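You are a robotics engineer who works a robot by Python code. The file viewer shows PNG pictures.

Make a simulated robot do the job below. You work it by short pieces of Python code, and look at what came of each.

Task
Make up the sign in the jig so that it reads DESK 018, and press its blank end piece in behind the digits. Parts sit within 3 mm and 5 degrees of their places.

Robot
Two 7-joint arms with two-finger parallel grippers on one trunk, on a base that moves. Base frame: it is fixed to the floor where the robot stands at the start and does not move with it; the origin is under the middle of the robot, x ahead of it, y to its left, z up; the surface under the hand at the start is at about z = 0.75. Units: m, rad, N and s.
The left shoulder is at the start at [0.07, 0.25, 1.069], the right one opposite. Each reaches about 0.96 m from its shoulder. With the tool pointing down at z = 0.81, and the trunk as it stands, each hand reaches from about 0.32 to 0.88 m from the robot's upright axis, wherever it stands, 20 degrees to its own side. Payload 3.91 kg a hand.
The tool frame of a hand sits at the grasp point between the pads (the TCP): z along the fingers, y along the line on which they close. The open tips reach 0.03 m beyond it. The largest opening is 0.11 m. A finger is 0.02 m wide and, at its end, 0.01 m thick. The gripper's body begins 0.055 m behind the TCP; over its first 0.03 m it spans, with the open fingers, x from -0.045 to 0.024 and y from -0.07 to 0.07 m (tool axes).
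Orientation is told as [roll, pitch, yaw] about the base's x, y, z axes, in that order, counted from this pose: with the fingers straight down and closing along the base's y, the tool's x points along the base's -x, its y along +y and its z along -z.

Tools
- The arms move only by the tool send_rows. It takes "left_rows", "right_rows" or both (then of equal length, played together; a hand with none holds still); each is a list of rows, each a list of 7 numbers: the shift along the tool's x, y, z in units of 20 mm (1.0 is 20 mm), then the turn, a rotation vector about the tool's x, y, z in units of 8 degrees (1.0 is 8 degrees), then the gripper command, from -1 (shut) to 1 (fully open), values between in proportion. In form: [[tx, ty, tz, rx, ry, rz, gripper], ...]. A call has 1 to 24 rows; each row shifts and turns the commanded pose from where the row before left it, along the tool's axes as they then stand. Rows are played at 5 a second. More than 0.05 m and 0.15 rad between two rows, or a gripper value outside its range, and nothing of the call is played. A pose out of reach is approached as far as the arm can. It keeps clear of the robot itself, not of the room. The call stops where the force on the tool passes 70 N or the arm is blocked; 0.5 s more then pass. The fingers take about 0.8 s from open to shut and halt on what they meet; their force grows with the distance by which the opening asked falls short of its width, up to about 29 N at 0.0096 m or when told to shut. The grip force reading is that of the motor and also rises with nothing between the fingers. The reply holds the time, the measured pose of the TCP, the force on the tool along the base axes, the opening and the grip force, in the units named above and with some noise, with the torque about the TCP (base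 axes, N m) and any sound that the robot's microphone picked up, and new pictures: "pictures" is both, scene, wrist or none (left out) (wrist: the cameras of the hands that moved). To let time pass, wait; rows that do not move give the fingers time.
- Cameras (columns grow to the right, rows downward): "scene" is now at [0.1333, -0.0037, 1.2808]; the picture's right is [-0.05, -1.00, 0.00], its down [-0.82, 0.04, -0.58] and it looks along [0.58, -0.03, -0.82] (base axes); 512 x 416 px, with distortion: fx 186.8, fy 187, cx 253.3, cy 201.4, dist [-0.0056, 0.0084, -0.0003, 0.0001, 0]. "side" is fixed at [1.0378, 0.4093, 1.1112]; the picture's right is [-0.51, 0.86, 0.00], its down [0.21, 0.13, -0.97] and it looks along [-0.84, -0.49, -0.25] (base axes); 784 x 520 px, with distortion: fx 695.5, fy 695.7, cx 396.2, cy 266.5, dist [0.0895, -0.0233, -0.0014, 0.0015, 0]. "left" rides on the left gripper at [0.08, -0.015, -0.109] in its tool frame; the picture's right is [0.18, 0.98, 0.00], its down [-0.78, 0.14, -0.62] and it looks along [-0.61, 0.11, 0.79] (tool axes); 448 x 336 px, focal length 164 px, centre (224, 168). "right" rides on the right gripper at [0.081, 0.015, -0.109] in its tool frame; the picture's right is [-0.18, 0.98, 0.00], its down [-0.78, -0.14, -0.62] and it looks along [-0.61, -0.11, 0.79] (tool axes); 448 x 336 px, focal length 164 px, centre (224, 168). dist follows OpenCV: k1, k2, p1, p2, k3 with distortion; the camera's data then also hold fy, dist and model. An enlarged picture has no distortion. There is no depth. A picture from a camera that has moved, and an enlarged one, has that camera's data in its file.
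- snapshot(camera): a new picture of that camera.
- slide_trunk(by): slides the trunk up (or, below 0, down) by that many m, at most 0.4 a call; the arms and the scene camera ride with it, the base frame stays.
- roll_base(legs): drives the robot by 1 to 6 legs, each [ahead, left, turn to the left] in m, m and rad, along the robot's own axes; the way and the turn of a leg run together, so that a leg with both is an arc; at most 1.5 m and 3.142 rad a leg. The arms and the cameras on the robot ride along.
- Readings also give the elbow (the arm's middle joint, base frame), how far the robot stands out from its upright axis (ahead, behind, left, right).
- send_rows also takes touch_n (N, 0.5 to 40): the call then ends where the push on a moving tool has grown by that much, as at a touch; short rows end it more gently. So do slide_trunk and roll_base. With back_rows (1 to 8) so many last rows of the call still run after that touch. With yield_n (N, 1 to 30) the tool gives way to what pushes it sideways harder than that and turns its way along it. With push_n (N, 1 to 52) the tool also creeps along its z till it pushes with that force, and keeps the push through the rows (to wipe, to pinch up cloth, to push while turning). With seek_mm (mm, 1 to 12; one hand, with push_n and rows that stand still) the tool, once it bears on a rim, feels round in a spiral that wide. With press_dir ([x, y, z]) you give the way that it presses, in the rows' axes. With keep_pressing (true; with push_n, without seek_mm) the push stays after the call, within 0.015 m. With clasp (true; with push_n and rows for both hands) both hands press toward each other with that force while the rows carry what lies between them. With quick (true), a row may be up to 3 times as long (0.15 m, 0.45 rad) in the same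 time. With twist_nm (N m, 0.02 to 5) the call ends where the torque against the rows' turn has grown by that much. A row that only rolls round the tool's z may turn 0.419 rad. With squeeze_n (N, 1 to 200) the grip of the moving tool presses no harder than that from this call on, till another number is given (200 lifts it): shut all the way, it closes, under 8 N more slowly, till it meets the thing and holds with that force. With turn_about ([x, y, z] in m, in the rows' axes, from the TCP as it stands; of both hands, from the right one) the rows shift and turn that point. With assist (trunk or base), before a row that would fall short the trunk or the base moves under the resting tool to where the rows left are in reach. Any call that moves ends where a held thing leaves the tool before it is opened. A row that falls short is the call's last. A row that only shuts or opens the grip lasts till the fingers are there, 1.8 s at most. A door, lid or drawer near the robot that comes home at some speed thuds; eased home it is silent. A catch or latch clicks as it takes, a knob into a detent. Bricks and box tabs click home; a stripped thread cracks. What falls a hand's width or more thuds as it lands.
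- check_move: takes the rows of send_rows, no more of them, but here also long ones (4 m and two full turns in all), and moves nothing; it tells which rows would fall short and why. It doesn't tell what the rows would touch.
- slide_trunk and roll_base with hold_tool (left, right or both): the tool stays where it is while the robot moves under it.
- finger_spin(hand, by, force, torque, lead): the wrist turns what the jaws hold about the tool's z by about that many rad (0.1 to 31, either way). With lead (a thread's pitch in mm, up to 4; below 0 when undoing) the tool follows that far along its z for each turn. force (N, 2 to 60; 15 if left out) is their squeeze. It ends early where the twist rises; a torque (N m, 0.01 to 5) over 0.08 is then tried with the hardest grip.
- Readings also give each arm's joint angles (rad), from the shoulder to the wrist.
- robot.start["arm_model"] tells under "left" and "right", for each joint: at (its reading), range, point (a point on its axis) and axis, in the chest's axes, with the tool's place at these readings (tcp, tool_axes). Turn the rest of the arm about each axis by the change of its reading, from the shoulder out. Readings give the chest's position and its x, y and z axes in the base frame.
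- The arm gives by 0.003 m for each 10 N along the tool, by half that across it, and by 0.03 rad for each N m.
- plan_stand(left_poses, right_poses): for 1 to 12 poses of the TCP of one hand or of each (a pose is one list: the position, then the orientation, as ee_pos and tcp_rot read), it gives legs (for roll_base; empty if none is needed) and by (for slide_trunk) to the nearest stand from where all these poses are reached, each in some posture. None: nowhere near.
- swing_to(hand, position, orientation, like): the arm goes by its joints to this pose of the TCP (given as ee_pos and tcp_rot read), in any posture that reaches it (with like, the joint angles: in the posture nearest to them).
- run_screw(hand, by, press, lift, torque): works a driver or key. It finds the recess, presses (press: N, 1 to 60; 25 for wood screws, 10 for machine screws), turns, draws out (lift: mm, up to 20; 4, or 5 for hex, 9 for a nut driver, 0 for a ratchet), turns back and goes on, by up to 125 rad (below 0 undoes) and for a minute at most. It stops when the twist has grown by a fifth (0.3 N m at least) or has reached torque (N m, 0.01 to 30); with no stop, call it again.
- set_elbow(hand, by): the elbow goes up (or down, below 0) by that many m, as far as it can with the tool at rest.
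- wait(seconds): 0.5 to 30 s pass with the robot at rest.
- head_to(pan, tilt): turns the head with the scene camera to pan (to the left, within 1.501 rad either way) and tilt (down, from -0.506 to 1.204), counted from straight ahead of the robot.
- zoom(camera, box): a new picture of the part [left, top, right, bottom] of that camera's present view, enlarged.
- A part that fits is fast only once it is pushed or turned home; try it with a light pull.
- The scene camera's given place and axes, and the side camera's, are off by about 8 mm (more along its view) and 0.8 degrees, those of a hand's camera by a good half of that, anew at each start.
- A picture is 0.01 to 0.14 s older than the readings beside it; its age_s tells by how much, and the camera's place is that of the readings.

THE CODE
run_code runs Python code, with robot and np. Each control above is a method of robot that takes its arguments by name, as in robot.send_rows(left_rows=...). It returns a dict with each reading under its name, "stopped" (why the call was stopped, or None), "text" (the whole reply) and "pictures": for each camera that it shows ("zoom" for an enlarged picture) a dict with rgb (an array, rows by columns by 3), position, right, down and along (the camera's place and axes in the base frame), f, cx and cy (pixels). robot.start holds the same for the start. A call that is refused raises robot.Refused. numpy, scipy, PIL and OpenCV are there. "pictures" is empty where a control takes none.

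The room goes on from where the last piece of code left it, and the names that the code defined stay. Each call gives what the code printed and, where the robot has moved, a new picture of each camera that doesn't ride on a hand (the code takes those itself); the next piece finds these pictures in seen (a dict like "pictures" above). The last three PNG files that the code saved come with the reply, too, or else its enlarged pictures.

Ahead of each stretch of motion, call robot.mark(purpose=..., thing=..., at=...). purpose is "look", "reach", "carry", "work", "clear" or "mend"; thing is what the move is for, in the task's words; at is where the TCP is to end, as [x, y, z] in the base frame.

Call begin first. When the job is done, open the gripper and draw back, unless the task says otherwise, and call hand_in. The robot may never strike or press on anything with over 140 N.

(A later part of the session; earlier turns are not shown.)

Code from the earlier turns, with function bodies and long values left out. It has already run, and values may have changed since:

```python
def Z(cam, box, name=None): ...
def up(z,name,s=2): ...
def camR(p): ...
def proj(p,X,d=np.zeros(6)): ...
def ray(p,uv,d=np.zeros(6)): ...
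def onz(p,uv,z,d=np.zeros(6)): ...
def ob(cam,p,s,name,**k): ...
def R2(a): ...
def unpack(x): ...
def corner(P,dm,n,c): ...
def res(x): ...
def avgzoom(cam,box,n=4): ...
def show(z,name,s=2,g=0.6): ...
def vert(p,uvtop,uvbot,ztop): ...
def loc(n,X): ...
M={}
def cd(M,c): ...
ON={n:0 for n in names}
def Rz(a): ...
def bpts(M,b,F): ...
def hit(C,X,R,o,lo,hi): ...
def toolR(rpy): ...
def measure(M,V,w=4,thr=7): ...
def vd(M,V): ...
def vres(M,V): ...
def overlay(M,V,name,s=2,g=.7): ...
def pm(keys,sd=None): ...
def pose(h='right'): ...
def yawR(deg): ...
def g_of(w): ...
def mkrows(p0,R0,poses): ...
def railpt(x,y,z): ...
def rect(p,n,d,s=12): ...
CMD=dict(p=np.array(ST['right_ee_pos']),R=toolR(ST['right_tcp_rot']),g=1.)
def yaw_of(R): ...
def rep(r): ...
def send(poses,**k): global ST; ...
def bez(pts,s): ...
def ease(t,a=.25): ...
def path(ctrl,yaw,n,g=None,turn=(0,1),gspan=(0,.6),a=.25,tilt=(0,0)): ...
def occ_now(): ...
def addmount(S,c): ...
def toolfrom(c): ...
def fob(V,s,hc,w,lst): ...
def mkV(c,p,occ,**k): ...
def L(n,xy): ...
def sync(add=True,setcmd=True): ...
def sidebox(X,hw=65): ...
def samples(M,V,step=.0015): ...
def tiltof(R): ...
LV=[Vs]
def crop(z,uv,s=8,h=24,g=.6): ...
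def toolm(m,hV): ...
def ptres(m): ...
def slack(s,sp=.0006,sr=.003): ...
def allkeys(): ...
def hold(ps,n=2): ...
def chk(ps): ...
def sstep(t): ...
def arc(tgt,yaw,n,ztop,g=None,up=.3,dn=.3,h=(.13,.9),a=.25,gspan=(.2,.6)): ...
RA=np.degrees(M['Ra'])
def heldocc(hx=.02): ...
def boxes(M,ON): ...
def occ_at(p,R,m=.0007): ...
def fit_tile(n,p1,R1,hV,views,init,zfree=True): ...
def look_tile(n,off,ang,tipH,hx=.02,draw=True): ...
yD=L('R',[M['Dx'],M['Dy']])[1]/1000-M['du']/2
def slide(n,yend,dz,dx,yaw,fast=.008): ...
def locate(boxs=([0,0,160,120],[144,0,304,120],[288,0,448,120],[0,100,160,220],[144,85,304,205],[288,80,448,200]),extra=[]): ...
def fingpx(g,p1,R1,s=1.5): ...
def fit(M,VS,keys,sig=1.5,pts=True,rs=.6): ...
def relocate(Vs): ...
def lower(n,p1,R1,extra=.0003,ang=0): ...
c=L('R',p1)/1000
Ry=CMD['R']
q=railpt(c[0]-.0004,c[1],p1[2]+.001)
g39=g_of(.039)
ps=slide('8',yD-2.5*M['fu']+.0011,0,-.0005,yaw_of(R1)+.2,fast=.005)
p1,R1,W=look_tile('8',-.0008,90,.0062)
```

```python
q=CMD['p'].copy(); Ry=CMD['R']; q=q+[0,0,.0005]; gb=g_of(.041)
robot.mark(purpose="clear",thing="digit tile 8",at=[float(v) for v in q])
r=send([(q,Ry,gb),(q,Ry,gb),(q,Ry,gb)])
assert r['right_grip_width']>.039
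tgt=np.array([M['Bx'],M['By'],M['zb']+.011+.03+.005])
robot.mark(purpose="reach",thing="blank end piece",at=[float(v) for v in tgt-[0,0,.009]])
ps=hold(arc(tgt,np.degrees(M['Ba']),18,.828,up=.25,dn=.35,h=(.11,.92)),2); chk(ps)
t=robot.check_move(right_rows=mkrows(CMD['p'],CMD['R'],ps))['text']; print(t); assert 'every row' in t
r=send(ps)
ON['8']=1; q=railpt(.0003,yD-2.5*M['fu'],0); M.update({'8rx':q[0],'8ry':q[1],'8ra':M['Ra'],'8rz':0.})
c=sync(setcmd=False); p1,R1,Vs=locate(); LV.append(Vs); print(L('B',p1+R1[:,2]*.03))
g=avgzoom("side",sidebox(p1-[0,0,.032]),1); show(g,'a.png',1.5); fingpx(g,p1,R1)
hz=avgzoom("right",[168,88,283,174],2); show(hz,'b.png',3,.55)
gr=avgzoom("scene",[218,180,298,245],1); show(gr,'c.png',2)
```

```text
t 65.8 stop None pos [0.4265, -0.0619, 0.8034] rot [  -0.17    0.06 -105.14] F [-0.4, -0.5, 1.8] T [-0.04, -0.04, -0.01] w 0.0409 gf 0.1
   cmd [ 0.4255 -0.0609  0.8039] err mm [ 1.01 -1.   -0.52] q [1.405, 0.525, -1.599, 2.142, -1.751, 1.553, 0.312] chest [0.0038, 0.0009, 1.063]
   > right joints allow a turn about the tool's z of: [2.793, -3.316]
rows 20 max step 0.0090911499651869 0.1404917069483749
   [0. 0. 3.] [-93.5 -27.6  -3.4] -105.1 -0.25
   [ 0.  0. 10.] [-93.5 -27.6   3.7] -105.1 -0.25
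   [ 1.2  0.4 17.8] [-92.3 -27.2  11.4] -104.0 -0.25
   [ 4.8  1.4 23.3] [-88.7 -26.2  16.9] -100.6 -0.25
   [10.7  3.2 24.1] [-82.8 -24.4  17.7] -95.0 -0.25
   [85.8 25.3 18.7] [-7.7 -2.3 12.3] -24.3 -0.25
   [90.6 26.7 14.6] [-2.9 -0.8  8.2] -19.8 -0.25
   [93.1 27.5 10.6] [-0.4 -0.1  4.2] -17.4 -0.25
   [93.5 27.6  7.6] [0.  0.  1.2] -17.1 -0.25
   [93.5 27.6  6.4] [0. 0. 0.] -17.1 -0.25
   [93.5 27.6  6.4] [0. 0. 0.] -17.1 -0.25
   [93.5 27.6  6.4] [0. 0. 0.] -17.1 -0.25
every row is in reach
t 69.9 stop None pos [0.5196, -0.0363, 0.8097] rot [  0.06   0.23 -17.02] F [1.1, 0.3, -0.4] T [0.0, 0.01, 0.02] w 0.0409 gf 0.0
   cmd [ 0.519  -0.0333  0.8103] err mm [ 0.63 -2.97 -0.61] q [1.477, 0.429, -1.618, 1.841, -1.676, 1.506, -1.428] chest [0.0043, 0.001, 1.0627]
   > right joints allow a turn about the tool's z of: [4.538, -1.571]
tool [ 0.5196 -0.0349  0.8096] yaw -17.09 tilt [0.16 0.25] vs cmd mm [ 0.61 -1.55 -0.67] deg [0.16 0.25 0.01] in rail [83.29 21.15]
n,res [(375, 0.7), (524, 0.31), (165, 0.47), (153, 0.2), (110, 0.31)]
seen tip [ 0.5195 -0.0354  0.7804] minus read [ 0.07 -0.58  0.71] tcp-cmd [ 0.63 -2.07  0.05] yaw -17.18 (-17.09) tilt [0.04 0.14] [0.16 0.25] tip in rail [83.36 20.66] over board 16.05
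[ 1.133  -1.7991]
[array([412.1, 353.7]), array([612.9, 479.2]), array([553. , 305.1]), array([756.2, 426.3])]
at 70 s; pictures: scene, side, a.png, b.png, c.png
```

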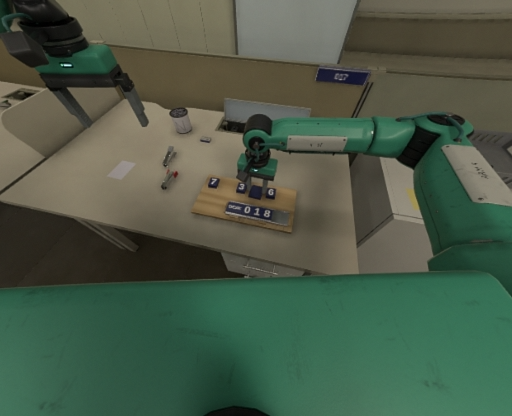

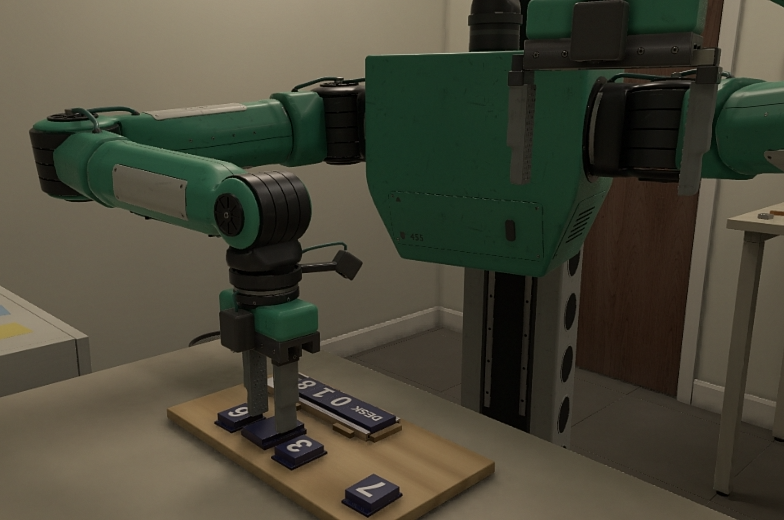

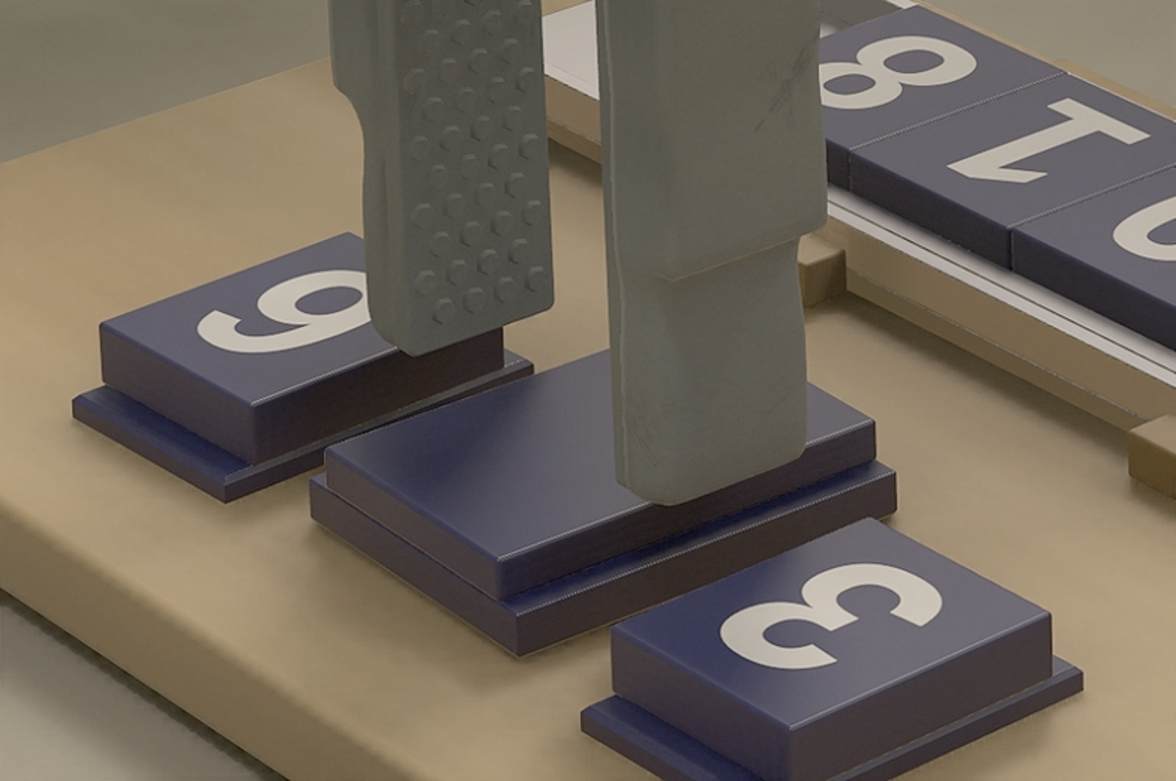

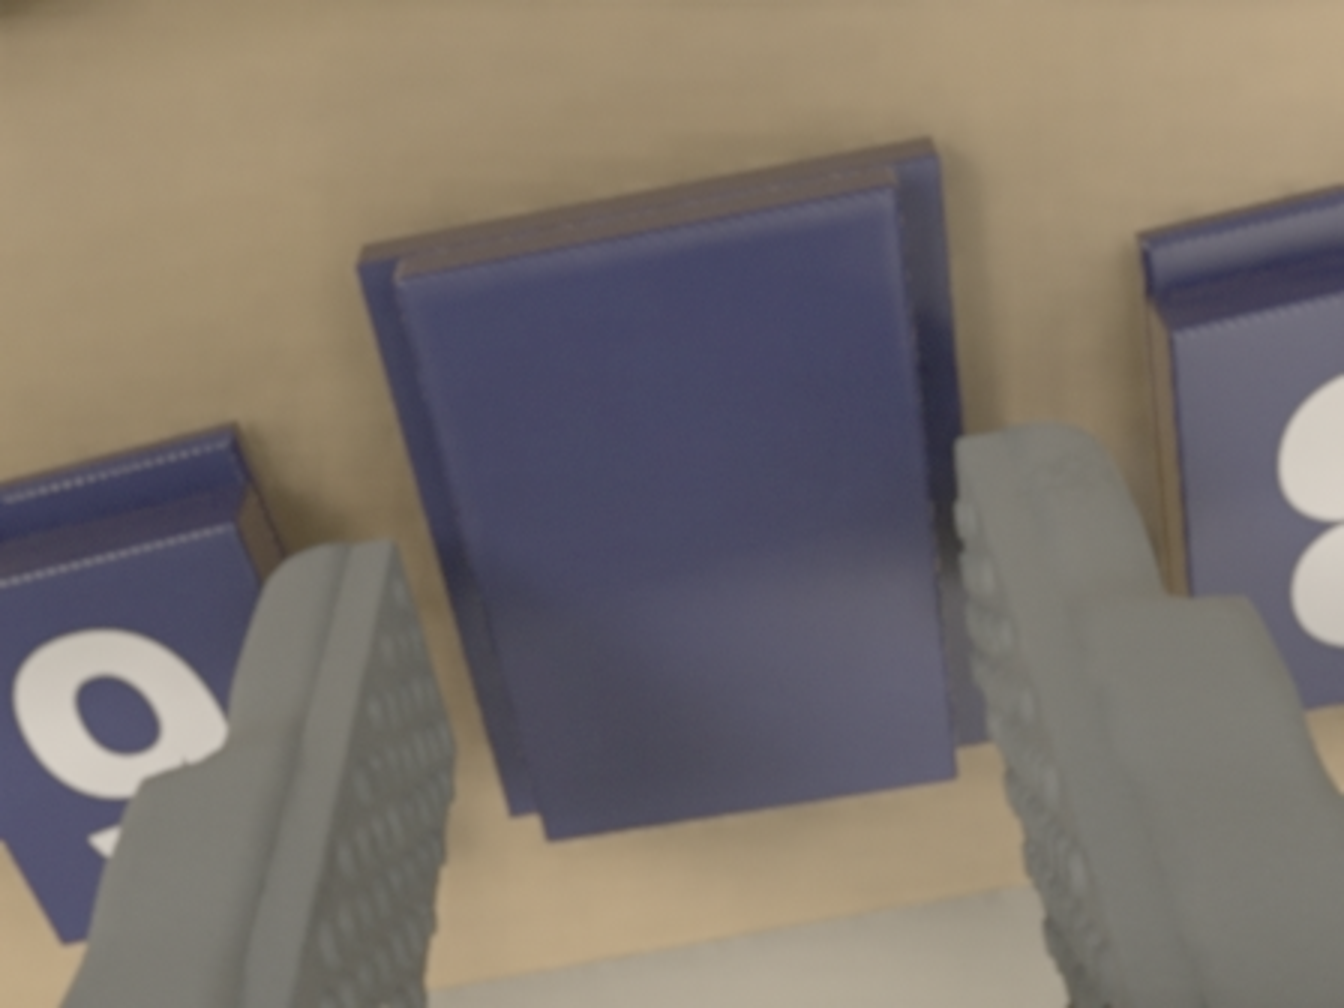

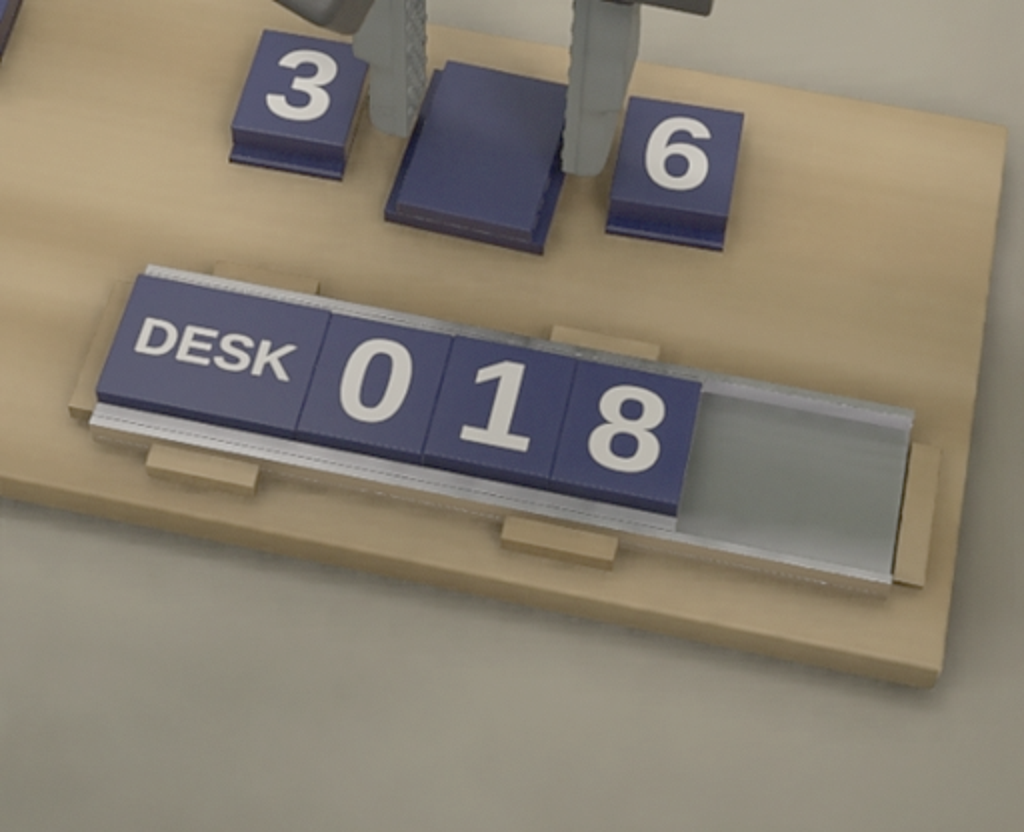

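```python
hzB=hz; VsB=Vs; gB=g; occB=occ_at(p1,R1)
CMD['p'],CMD['R']=p1.copy(),yawR(yaw_of(R1))
xy=np.array([M['Bx'],M['By']])+R2(M['Ba'])@[.0003,-.0004]; Ry=yawR(np.degrees(M['Ba']))
ps=[(np.r_[p1[:2]+(xy-p1[:2])*a,p1[2]-.0085*b],Ry,gb) for a,b in [(.5,.1),(1,.3),(1,.58),(1,.85),(1,1),(1,1)]]
r=send(ps,touch_n=5)
p1,R1,Vs=locate(); d=L('B',p1+R1[:,2]*.03); print(d); hb=p1[2]-.03-M['zb']
if not r['stopped'] and hb<.0086:
    r=send([(CMD['p'],CMD['R'],-1.)],squeeze_n=200)
    c=sync(setcmd=False); p1,R1,Vs=locate(); d=L('B',p1+R1[:,2]*.03); print(d)
g=avgzoom("side",sidebox(p1-[0,0,.032]),1); show(g,'a.png',1.5); fingpx(g,p1,R1); overlay(M,Vs[4],'b.png',2.5)
```

```text
t 71.4 stop None pos [0.5201, -0.033, 0.8013] rot [  0.06   0.29 -17.13] F [-0.2, 0.7, -0.6] T [0.02, -0.02, -0.04] w 0.0409 gf 0.1
   cmd [ 0.5191 -0.0338  0.8019] err mm [ 0.96  0.8  -0.56] q [1.464, 0.424, -1.627, 1.834, -1.689, 1.497, -1.428] chest [0.0043, 0.001, 1.0627]
   > right joints allow a turn about the tool's z of: [4.538, -1.571]
n,res [(386, 0.71), (458, 0.32), (125, 0.51), (23, 0.18), (159, 0.29), (103, 0.32)]
seen tip [ 0.5199 -0.0335  0.7717] minus read [-0.14 -0.89  1.56] tcp-cmd [ 0.78  0.29 -0.21] yaw -17.23 (-17.08) tilt [-0.01  0.11] [0.18 0.35] tip in rail [83.21 22.55] over board 7.34
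[0.9115 0.0859]
t 71.9 stop None pos [0.52, -0.0331, 0.8011] rot [ -0.06   0.29 -17.13] F [0.4, 0.5, 2.6] T [0.03, 0.0, 0.03] w 0.0359 gf 29.0
   cmd [ 0.5191 -0.0338  0.8019] err mm [ 0.86  0.7  -0.76] q [1.464, 0.424, -1.627, 1.833, -1.689, 1.497, -1.428] chest [0.0042, 0.0011, 1.0628]
   > right joints allow a turn about the tool's z of: [4.538, -1.571]
tool [ 0.5201 -0.0329  0.7999] yaw -17.08 tilt [0.15 0.37] vs cmd mm [ 0.91  0.92 -1.92] deg [0.15 0.37 0.02] in rail [83.22 23.21]
n,res [(384, 0.73), (451, 0.33), (128, 0.53), (22, 0.21), (136, 0.25), (104, 0.26)]
seen tip [ 0.5197 -0.0339  0.7715] minus read [-0.13 -1.09  1.59] tcp-cmd [ 0.64 -0.05 -0.33] yaw -17.23 (-17.08) tilt [-0.08  0.08] [0.15 0.37] tip in rail [83.18 22.15] over board 7.22
[ 0.8967 -0.3163]
[array([424.4, 358.3]), array([602.7, 473. ]), array([566.5, 308.1]), array([746.9, 419. ])]
at 72 s; pictures: scene, side, a.png, b.png
```

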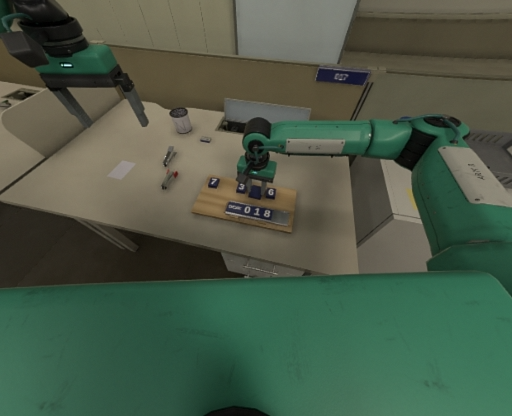

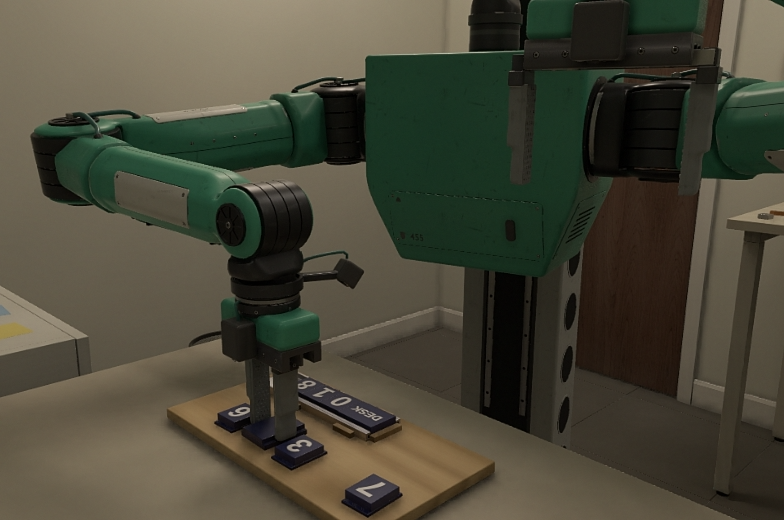

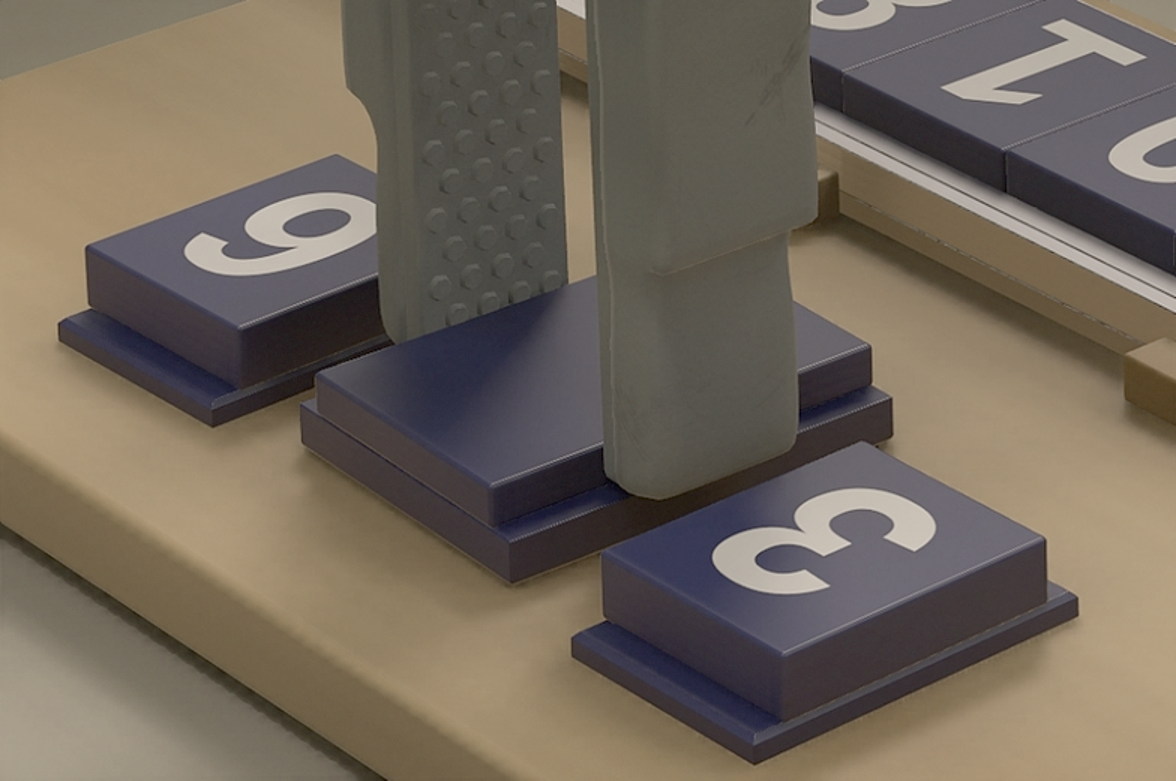

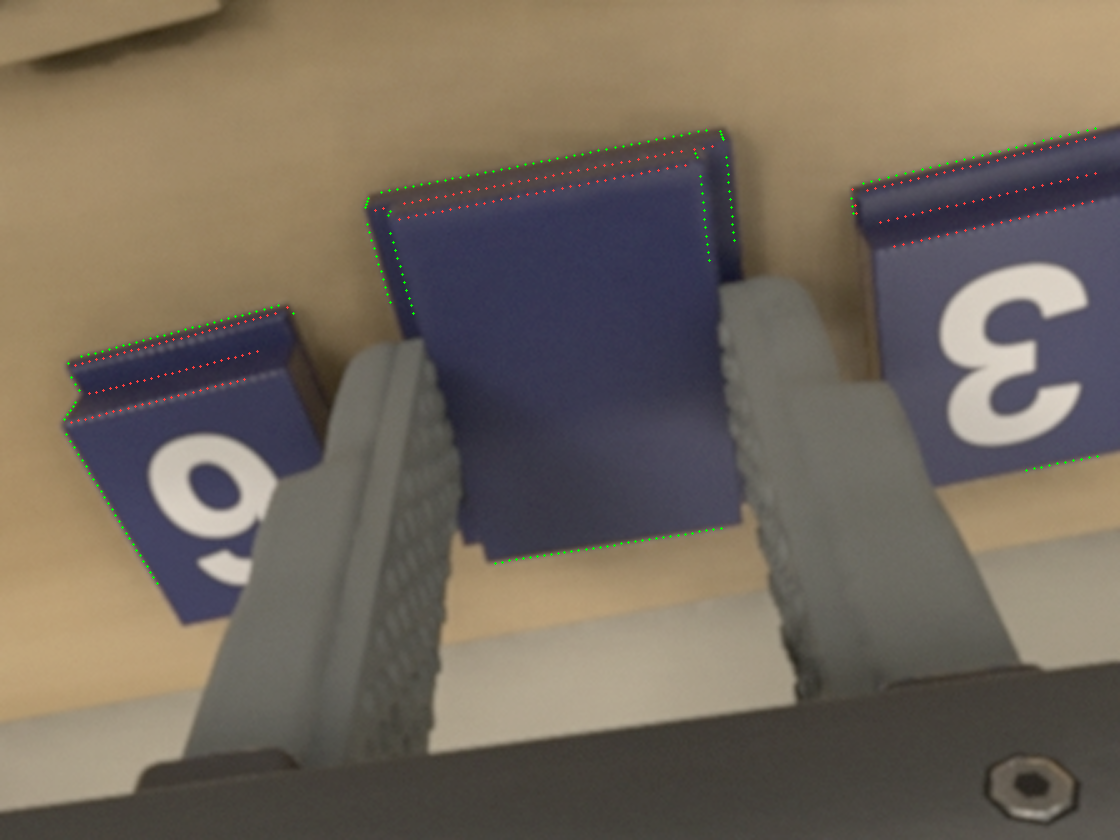

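```python
CMD['p'],CMD['R']=p1.copy(),yawR(yaw_of(R1))
robot.mark(purpose="carry",thing="blank end piece",at=[float(v) for v in railpt(-.0005,-.0747,.8042)])
ps=hold(arc(railpt(-.0003,-.0750,.8178),RA-90,19,.836,up=.25,dn=.3,h=(.13,.9)),3); chk(ps)
r=send(ps); ON['B']=None
def look_B(draw=True,tipH=.0071):
    c=sync(setcmd=False); p1,R1,Vs=locate(extra=heldocc(.029)); LV.append(Vs)
    g=avgzoom("side",sidebox(p1-[0,0,.032]),1); h=avgzoom("right",[168,88,283,174],2); q=p1+R1@[.0009,.0007,.03]
    on=dict(ON); on['B']=1; M['Brx'],M['Bry'],M['Bra'],M['Brz']=q[0],q[1],np.radians(yaw_of(R1)),q[2]-tipH-M['zb']-M['ft']
    print('by hand: in rail',L('R',q).round(2),'z %.2f'%(M['Brz']*1000))
    W=[dict(cam=c,p=p,ON=on,occ=occ_at(p1,R1),only='B',step=.0007,slack=Vs[4]['slack'] if c=='right' else None) for c,p in [('right',h),('side',g)]]
    for w_,rs in ((6,3),(3,1),(2,1)):
        for V in W: measure(M,V,w_)
        fit(M,W,['Brx','Bry','Bra','Brz'],pts=False,rs=rs)
    print('B in rail',L('R',[M['Brx'],M['Bry']]).round(2),'ang %.2f'%(np.degrees(M['Bra']-M['Ra'])+90),'z over floor %.2f'%(M['Brz']*1000),[(len(vres(M,V)),round(float(np.median(np.abs(vres(M,V)))),2)) for V in W if V['G']])
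    if draw: show(g,'a.png',1.5); show(h,'b.png',3,.55)
    return p1,R1,W
p1,R1,W=look_B(False)
for V,nm,s in zip(W,'ab',(3,1.5)): V2=dict(V); V2['only']=None; overlay(M,V2,nm+'.png',s)
```

```text
rows 22 max step 0.011678805565152264 0.13958263296601559
   [0.  0.  3.9] [105.8  72.3 -12.3] -17.2 -1.0
   [ 0.   0.  13.2] [105.8  72.3  -3.1] -17.2 -1.0
   [-0.4 -0.3 23.9] [105.4  72.    7.6] -17.5 -1.0
   [-3.1 -2.1 32.2] [102.7  70.2  15.9] -19.8 -1.0
   [-8.4 -5.8 34.5] [97.4 66.5 18.2] -24.2 -1.0
   [-104.2  -71.2   26.1] [1.6 1.1 9.8] -103.7 -1.0
   [-105.8  -72.3   21.4] [0.  0.  5.1] -105.0 -1.0
   [-105.8  -72.3   17.8] [0.  0.  1.5] -105.0 -1.0
   [-105.8  -72.3   16.3] [0. 0. 0.] -105.0 -1.0
   [-105.8  -72.3   16.3] [0. 0. 0.] -105.0 -1.0
   [-105.8  -72.3   16.3] [0. 0. 0.] -105.0 -1.0
   [-105.8  -72.3   16.3] [0. 0. 0.] -105.0 -1.0
t 76.4 stop None pos [0.4137, -0.1054, 0.818] rot [  -0.23    0.11 -104.68] F [-1.3, -0.5, 0.2] T [-0.03, -0.03, 0.01] w 0.0359 gf 28.8
   cmd [ 0.414  -0.1062  0.8178] err mm [-0.28  0.75  0.2 ] q [1.435, 0.651, -1.593, 2.238, -1.723, 1.552, 0.274] chest [0.0031, -0.0004, 1.0642]
   > right joints allow a turn about the tool's z of: [2.793, -3.142]
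tool [ 0.413  -0.1064  0.8182] yaw -104.85 tilt [0.08 0.12] vs cmd mm [-1.01 -0.22  0.37] deg [0.08 0.12 0.13] in rail [ -1.21 -75.47]
n,res [(495, 0.41), (73, 0.11), (95, 0.32), (11, 0.12)]
seen tip [ 0.4132 -0.1048  0.7877] minus read [ 0.32  1.51 -0.49] tcp-cmd [-0.88  1.3  -0.12] yaw -104.65 (-104.85) tilt [ 0.08 -0.25] [0.08 0.12] tip in rail [ -1.37 -73.9 ] over board 23.37
by hand: in rail [ -0.68 -73.  ] z 13.60
B in rail [ -0.65 -72.58] ang 0.15 z over floor 14.29 [(186, 0.65), (193, 0.55)]
at 76 s; pictures: scene, side, a.png, b.png
```

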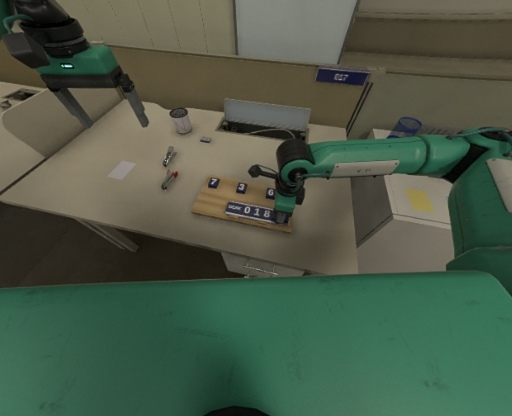

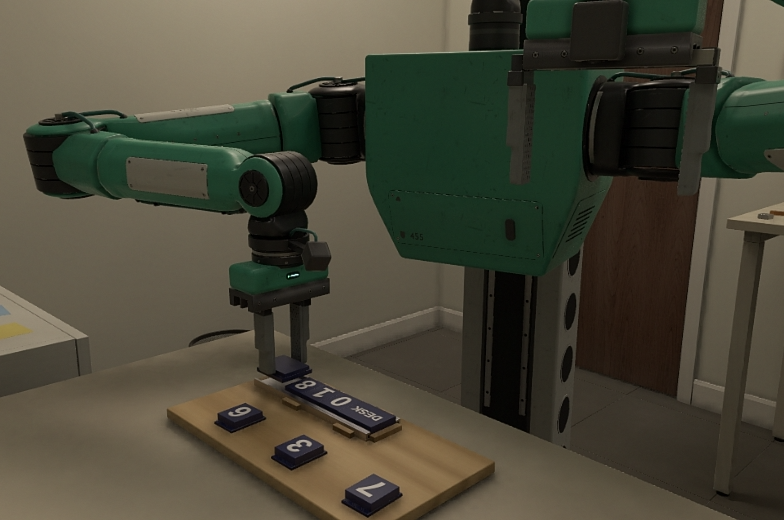

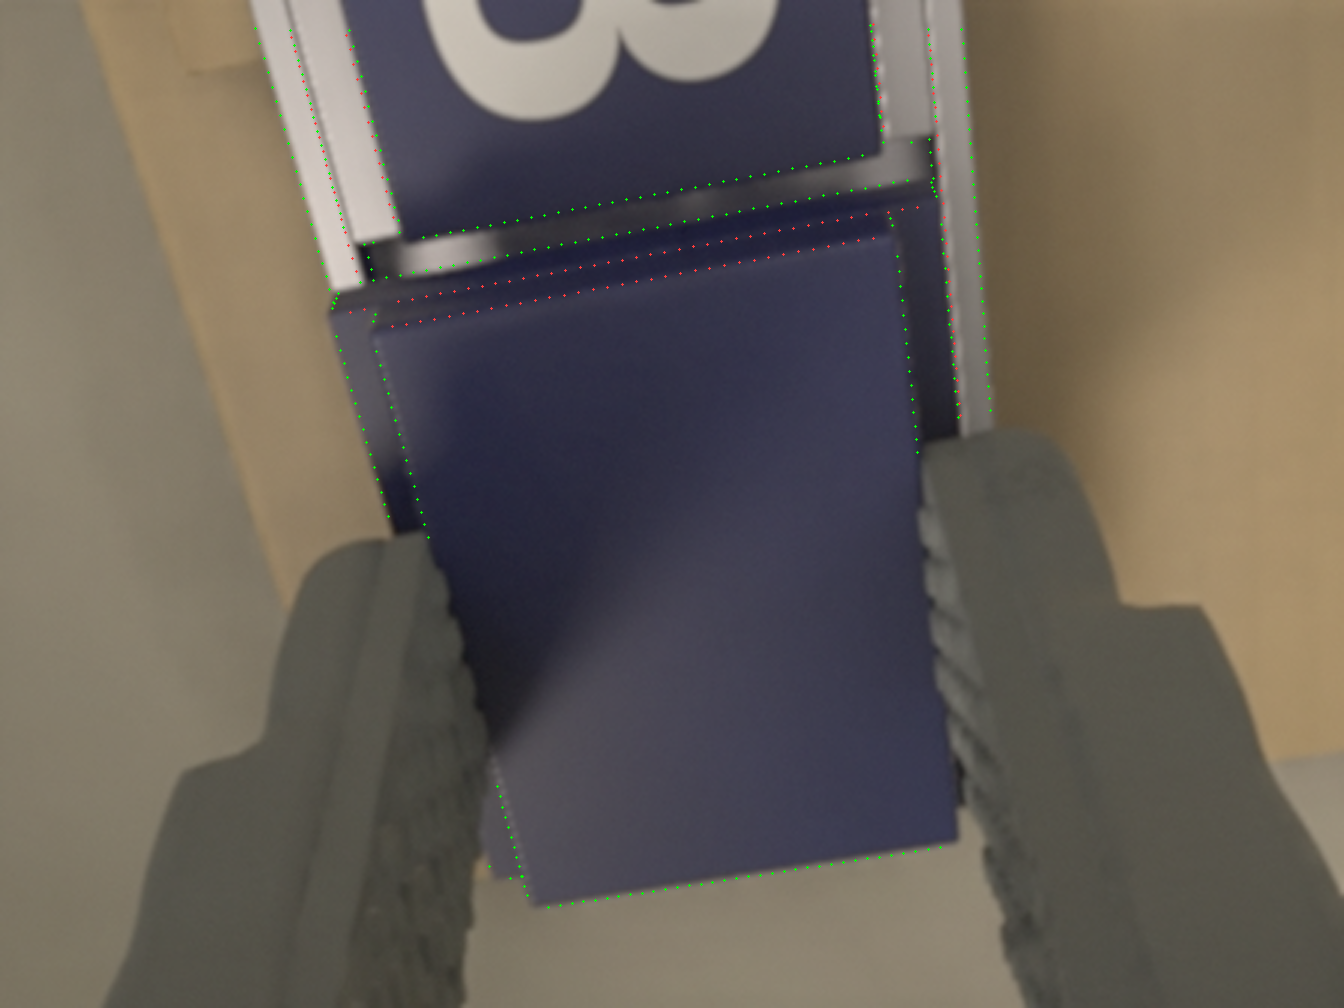

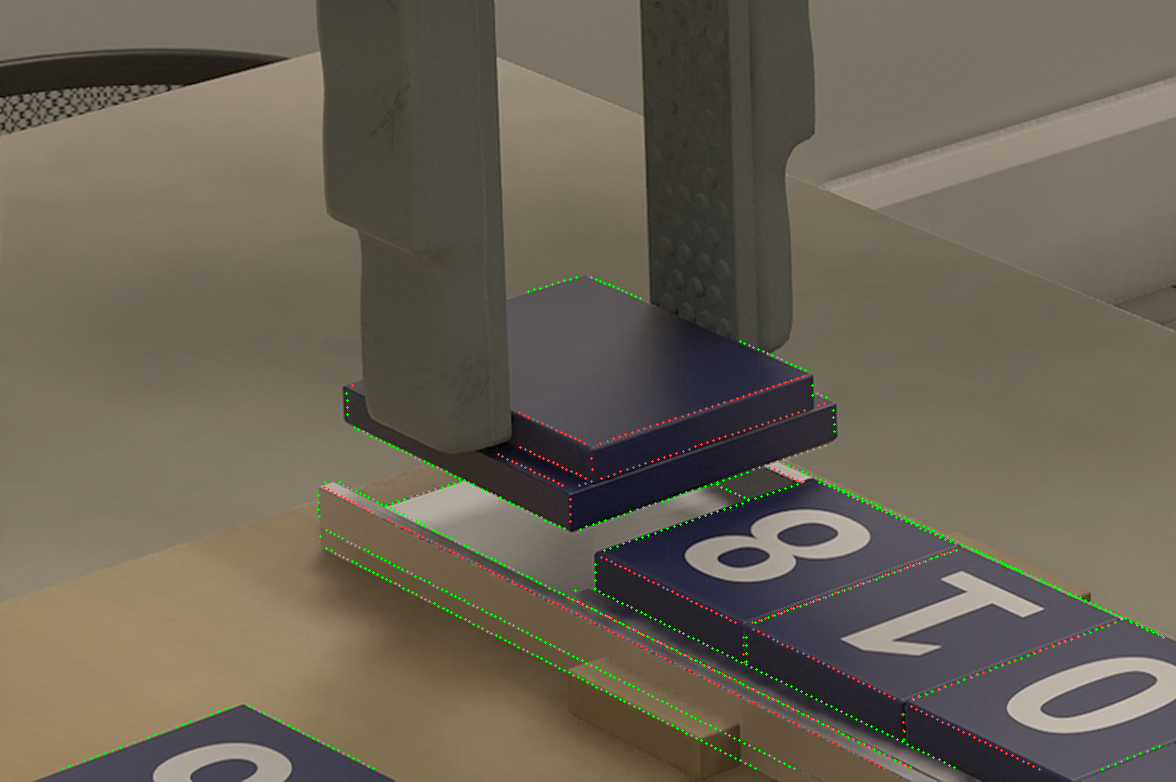

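```python
CMD['p'],CMD['R']=p1.copy(),yawR(yaw_of(R1))
c=L('R',p1)/1000; Ry=yawR(yaw_of(R1)-.2)
ps=[(railpt(c[0]+.0006*a,c[1]-.0008*a,p1[2]-b/1000),Ry,-1.) for a,b in [(.5,.8),(1,2.4),(1,4.2),(1,5.7),(1,6.8),(1,7.6),(1,8.3),(1,9.0),(1,9.6),(1,9.6),(1,9.6)]]
r=send(ps,touch_n=6)
p1,R1,W=look_B()
```

```text
t 78.8 stop None pos [0.4141, -0.1056, 0.8063] rot [  -0.23    0.11 -104.68] F [-0.9, 0.2, -0.3] T [0.01, 0.01, 0.02] w 0.0359 gf 29.0
   cmd [ 0.4135 -0.1058  0.8081] err mm [ 0.63  0.18 -1.78] q [1.417, 0.653, -1.607, 2.232, -1.749, 1.541, 0.269] chest [0.0031, -0.0003, 1.0642]
   > right joints allow a turn about the tool's z of: [2.793, -3.316]
tool [ 0.4137 -0.1064  0.8068] yaw -104.61 tilt [0.11 0.22] vs cmd mm [ 0.26 -0.65 -1.31] deg [0.11 0.21 0.23] in rail [ -0.47 -75.33]
n,res [(435, 0.33), (75, 0.15), (98, 0.34), (17, 0.04)]
seen tip [ 0.4142 -0.1057  0.7767] minus read [ 0.54  0.7  -0.08] tcp-cmd [ 0.66  0.08 -1.39] yaw -104.71 (-104.61) tilt [ 0.06 -0.05] [0.11 0.22] tip in rail [ -0.26 -74.49] over board 12.38
by hand: in rail [  0.44 -73.59] z 2.61
B in rail [  0.42 -73.13] ang 0.18 z over floor 3.13 [(132, 0.29), (61, 0.08)]
at 79 s; pictures: scene, side, a.png, b.png
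```

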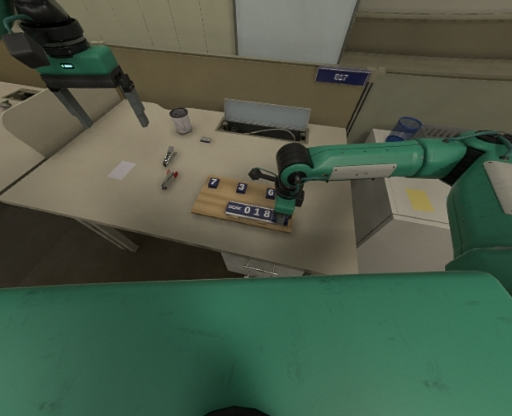

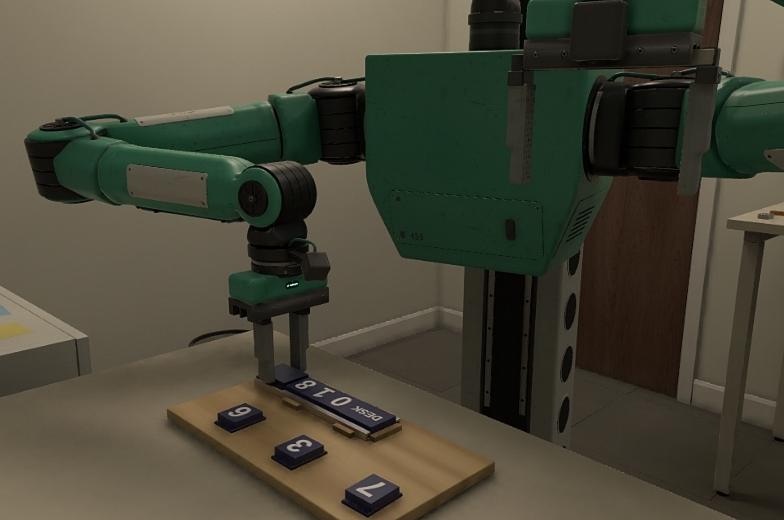

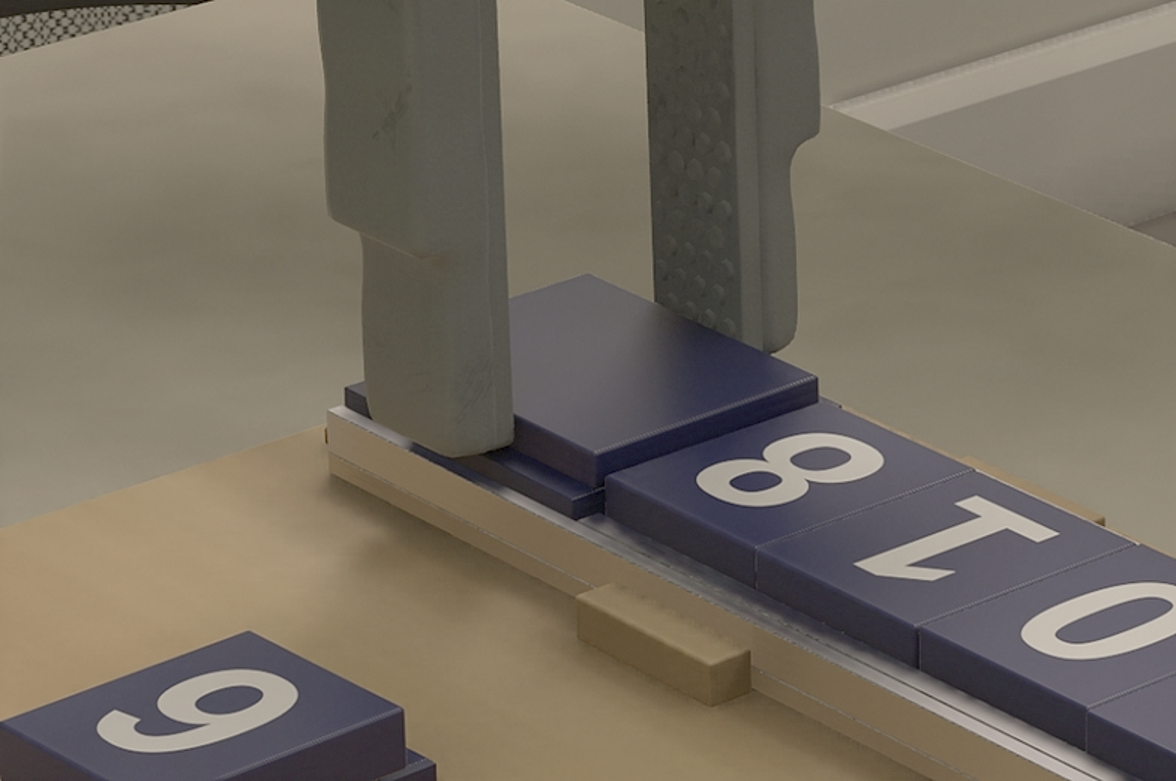

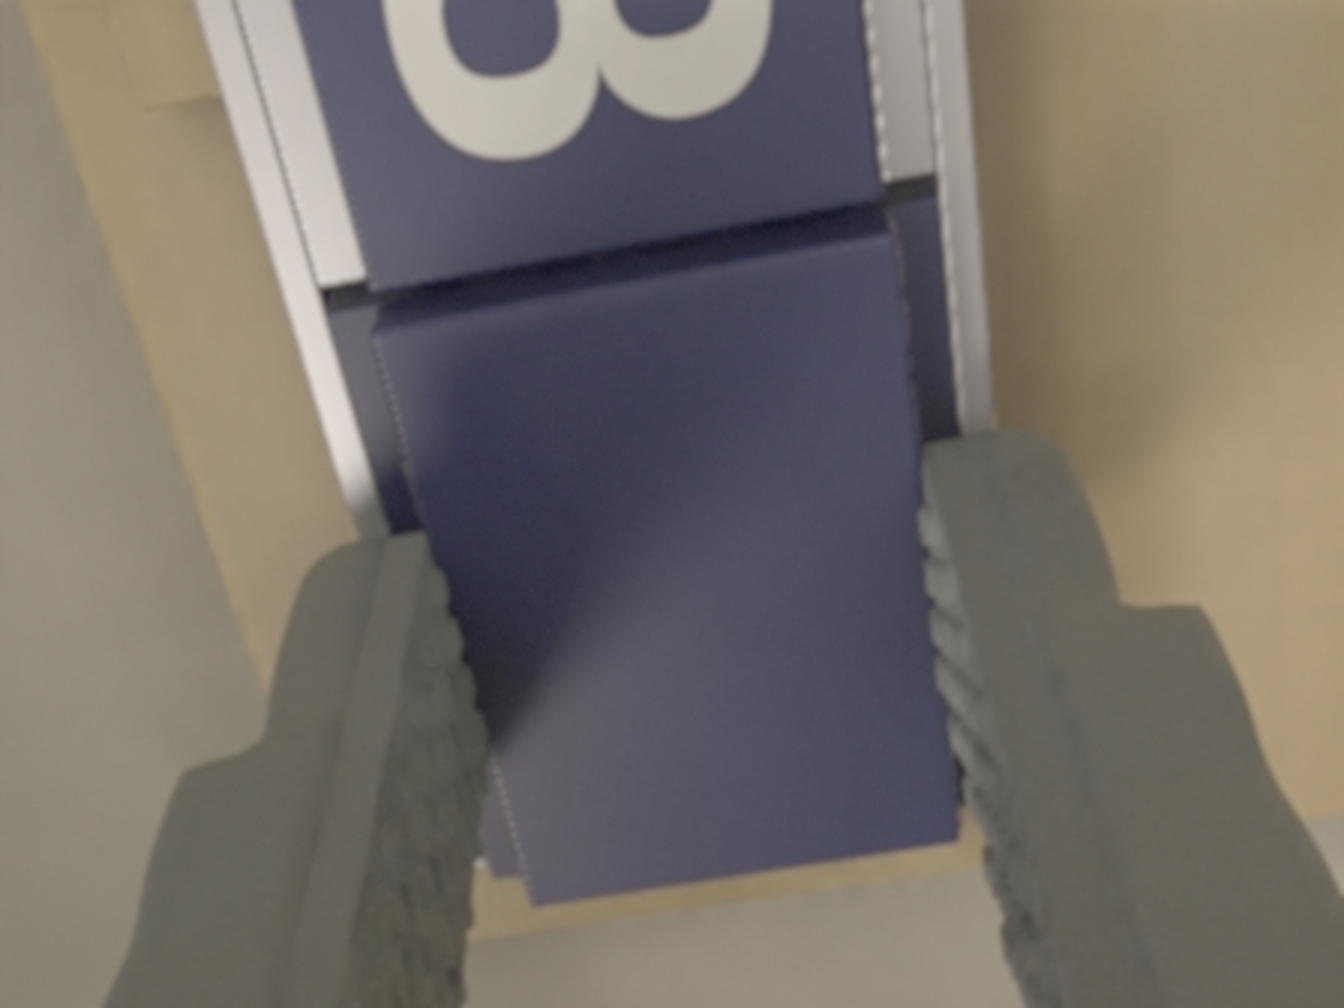

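```python
CMD['p'],CMD['R']=p1.copy(),yawR(yaw_of(R1))
robot.mark(purpose="work",thing="blank end piece",at=[float(v) for v in p1-[0,0,.003]])
r=send([(p1,CMD['R'],-1.)]*8,push_n=22)
print(r['text'])
p1,R1,W=look_B()
```

```text
t 80.6 stop None pos [0.4123, -0.1065, 0.8029] rot [   0.11    0.17 -104.68] F [-1.3, -3.4, 22.5] T [-0.1, 0.07, 0.0] w 0.0359 gf 29.5
   cmd [ 0.4141 -0.1057  0.8067] err mm [-1.83 -0.79 -3.79] q [1.408, 0.653, -1.611, 2.229, -1.761, 1.538, 0.267] chest [0.0021, 0.0005, 1.0639]
   > right joints allow a turn about the tool's z of: [2.793, -3.316]
   > heard: snap
time_s: 80.6
left_ee_pos: [0.503, 0.2759, 1.0698]
left_tcp_rot: [-0.001, 0.002, -0.001]
left_force: [0.4, 0.7, -0.3]
left_mean force: [0.08, 0.15, -0.34]
left_torque: [-0.03, -0.01, 0.01]
left_grip_width: 0.1099
left_grasp_force: 0.1
left_joint angles: [1.676, 0.92, -1.154, 1.92, 1.82, -2.012, 1.07]
left_elbow: [0.3252, 0.5554, 1.099]
right_ee_pos: [0.4123, -0.1065, 0.8029]
right_tcp_rot: [0.002, 0.003, -1.827]
right_force: [-1.3, -3.4, 22.5]
right_mean force: [-0.84, -2.33, 18.33]
right_torque: [-0.1, 0.07, 0.0]
right_grip_width: 0.0359
right_grasp_force: 29.5
right_joint angles: [1.408, 0.653, -1.611, 2.229, -1.761, 1.538, 0.267]
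right_elbow: [0.394, -0.4789, 1.0103]
right joints allow a turn about the tool's z of: [2.793, -3.316]
trunk travel left (down, up): [-0.498, 0.442]
robot x, y, heading: [0.003, -0.0023, -0.0]
stands out: [0.558, 0.29, 0.64, 0.546]
chest position: [0.0021, 0.0005, 1.0639]
chest axes: [[1.0, -0.0001, -0.0021], [0.0001, 1.0, -0.0005], [0.0021, 0.0005, 1.0]]
head pan, tilt: [-0.052, 0.953]
heard: snap
tool [ 0.4134 -0.108   0.8039] yaw -104.58 tilt [ 0.09 -0.01] vs cmd mm [-0.77 -2.34 -2.76] deg [ 0.09 -0.01  0.13] in rail [ -0.41 -76.99]
n,res [(472, 0.35), (73, 0.16), (142, 0.32), (18, 0.28)]
seen tip [ 0.4138 -0.1054  0.7735] minus read [ 0.44  2.58 -0.46] tcp-cmd [-0.56  0.22 -3.23] yaw -104.82 (-104.58) tilt [ 0.14 -0.46] [ 0.09 -0.01] tip in rail [ -0.66 -74.33] over board 9.16
by hand: in rail [  0.04 -73.43] z -0.60
B in rail [  0.33 -72.97] ang -0.03 z over floor 0.30 [(141, 0.43), (71, 0.34)]
at 81 s; pictures: scene, side, a.png, b.png
```

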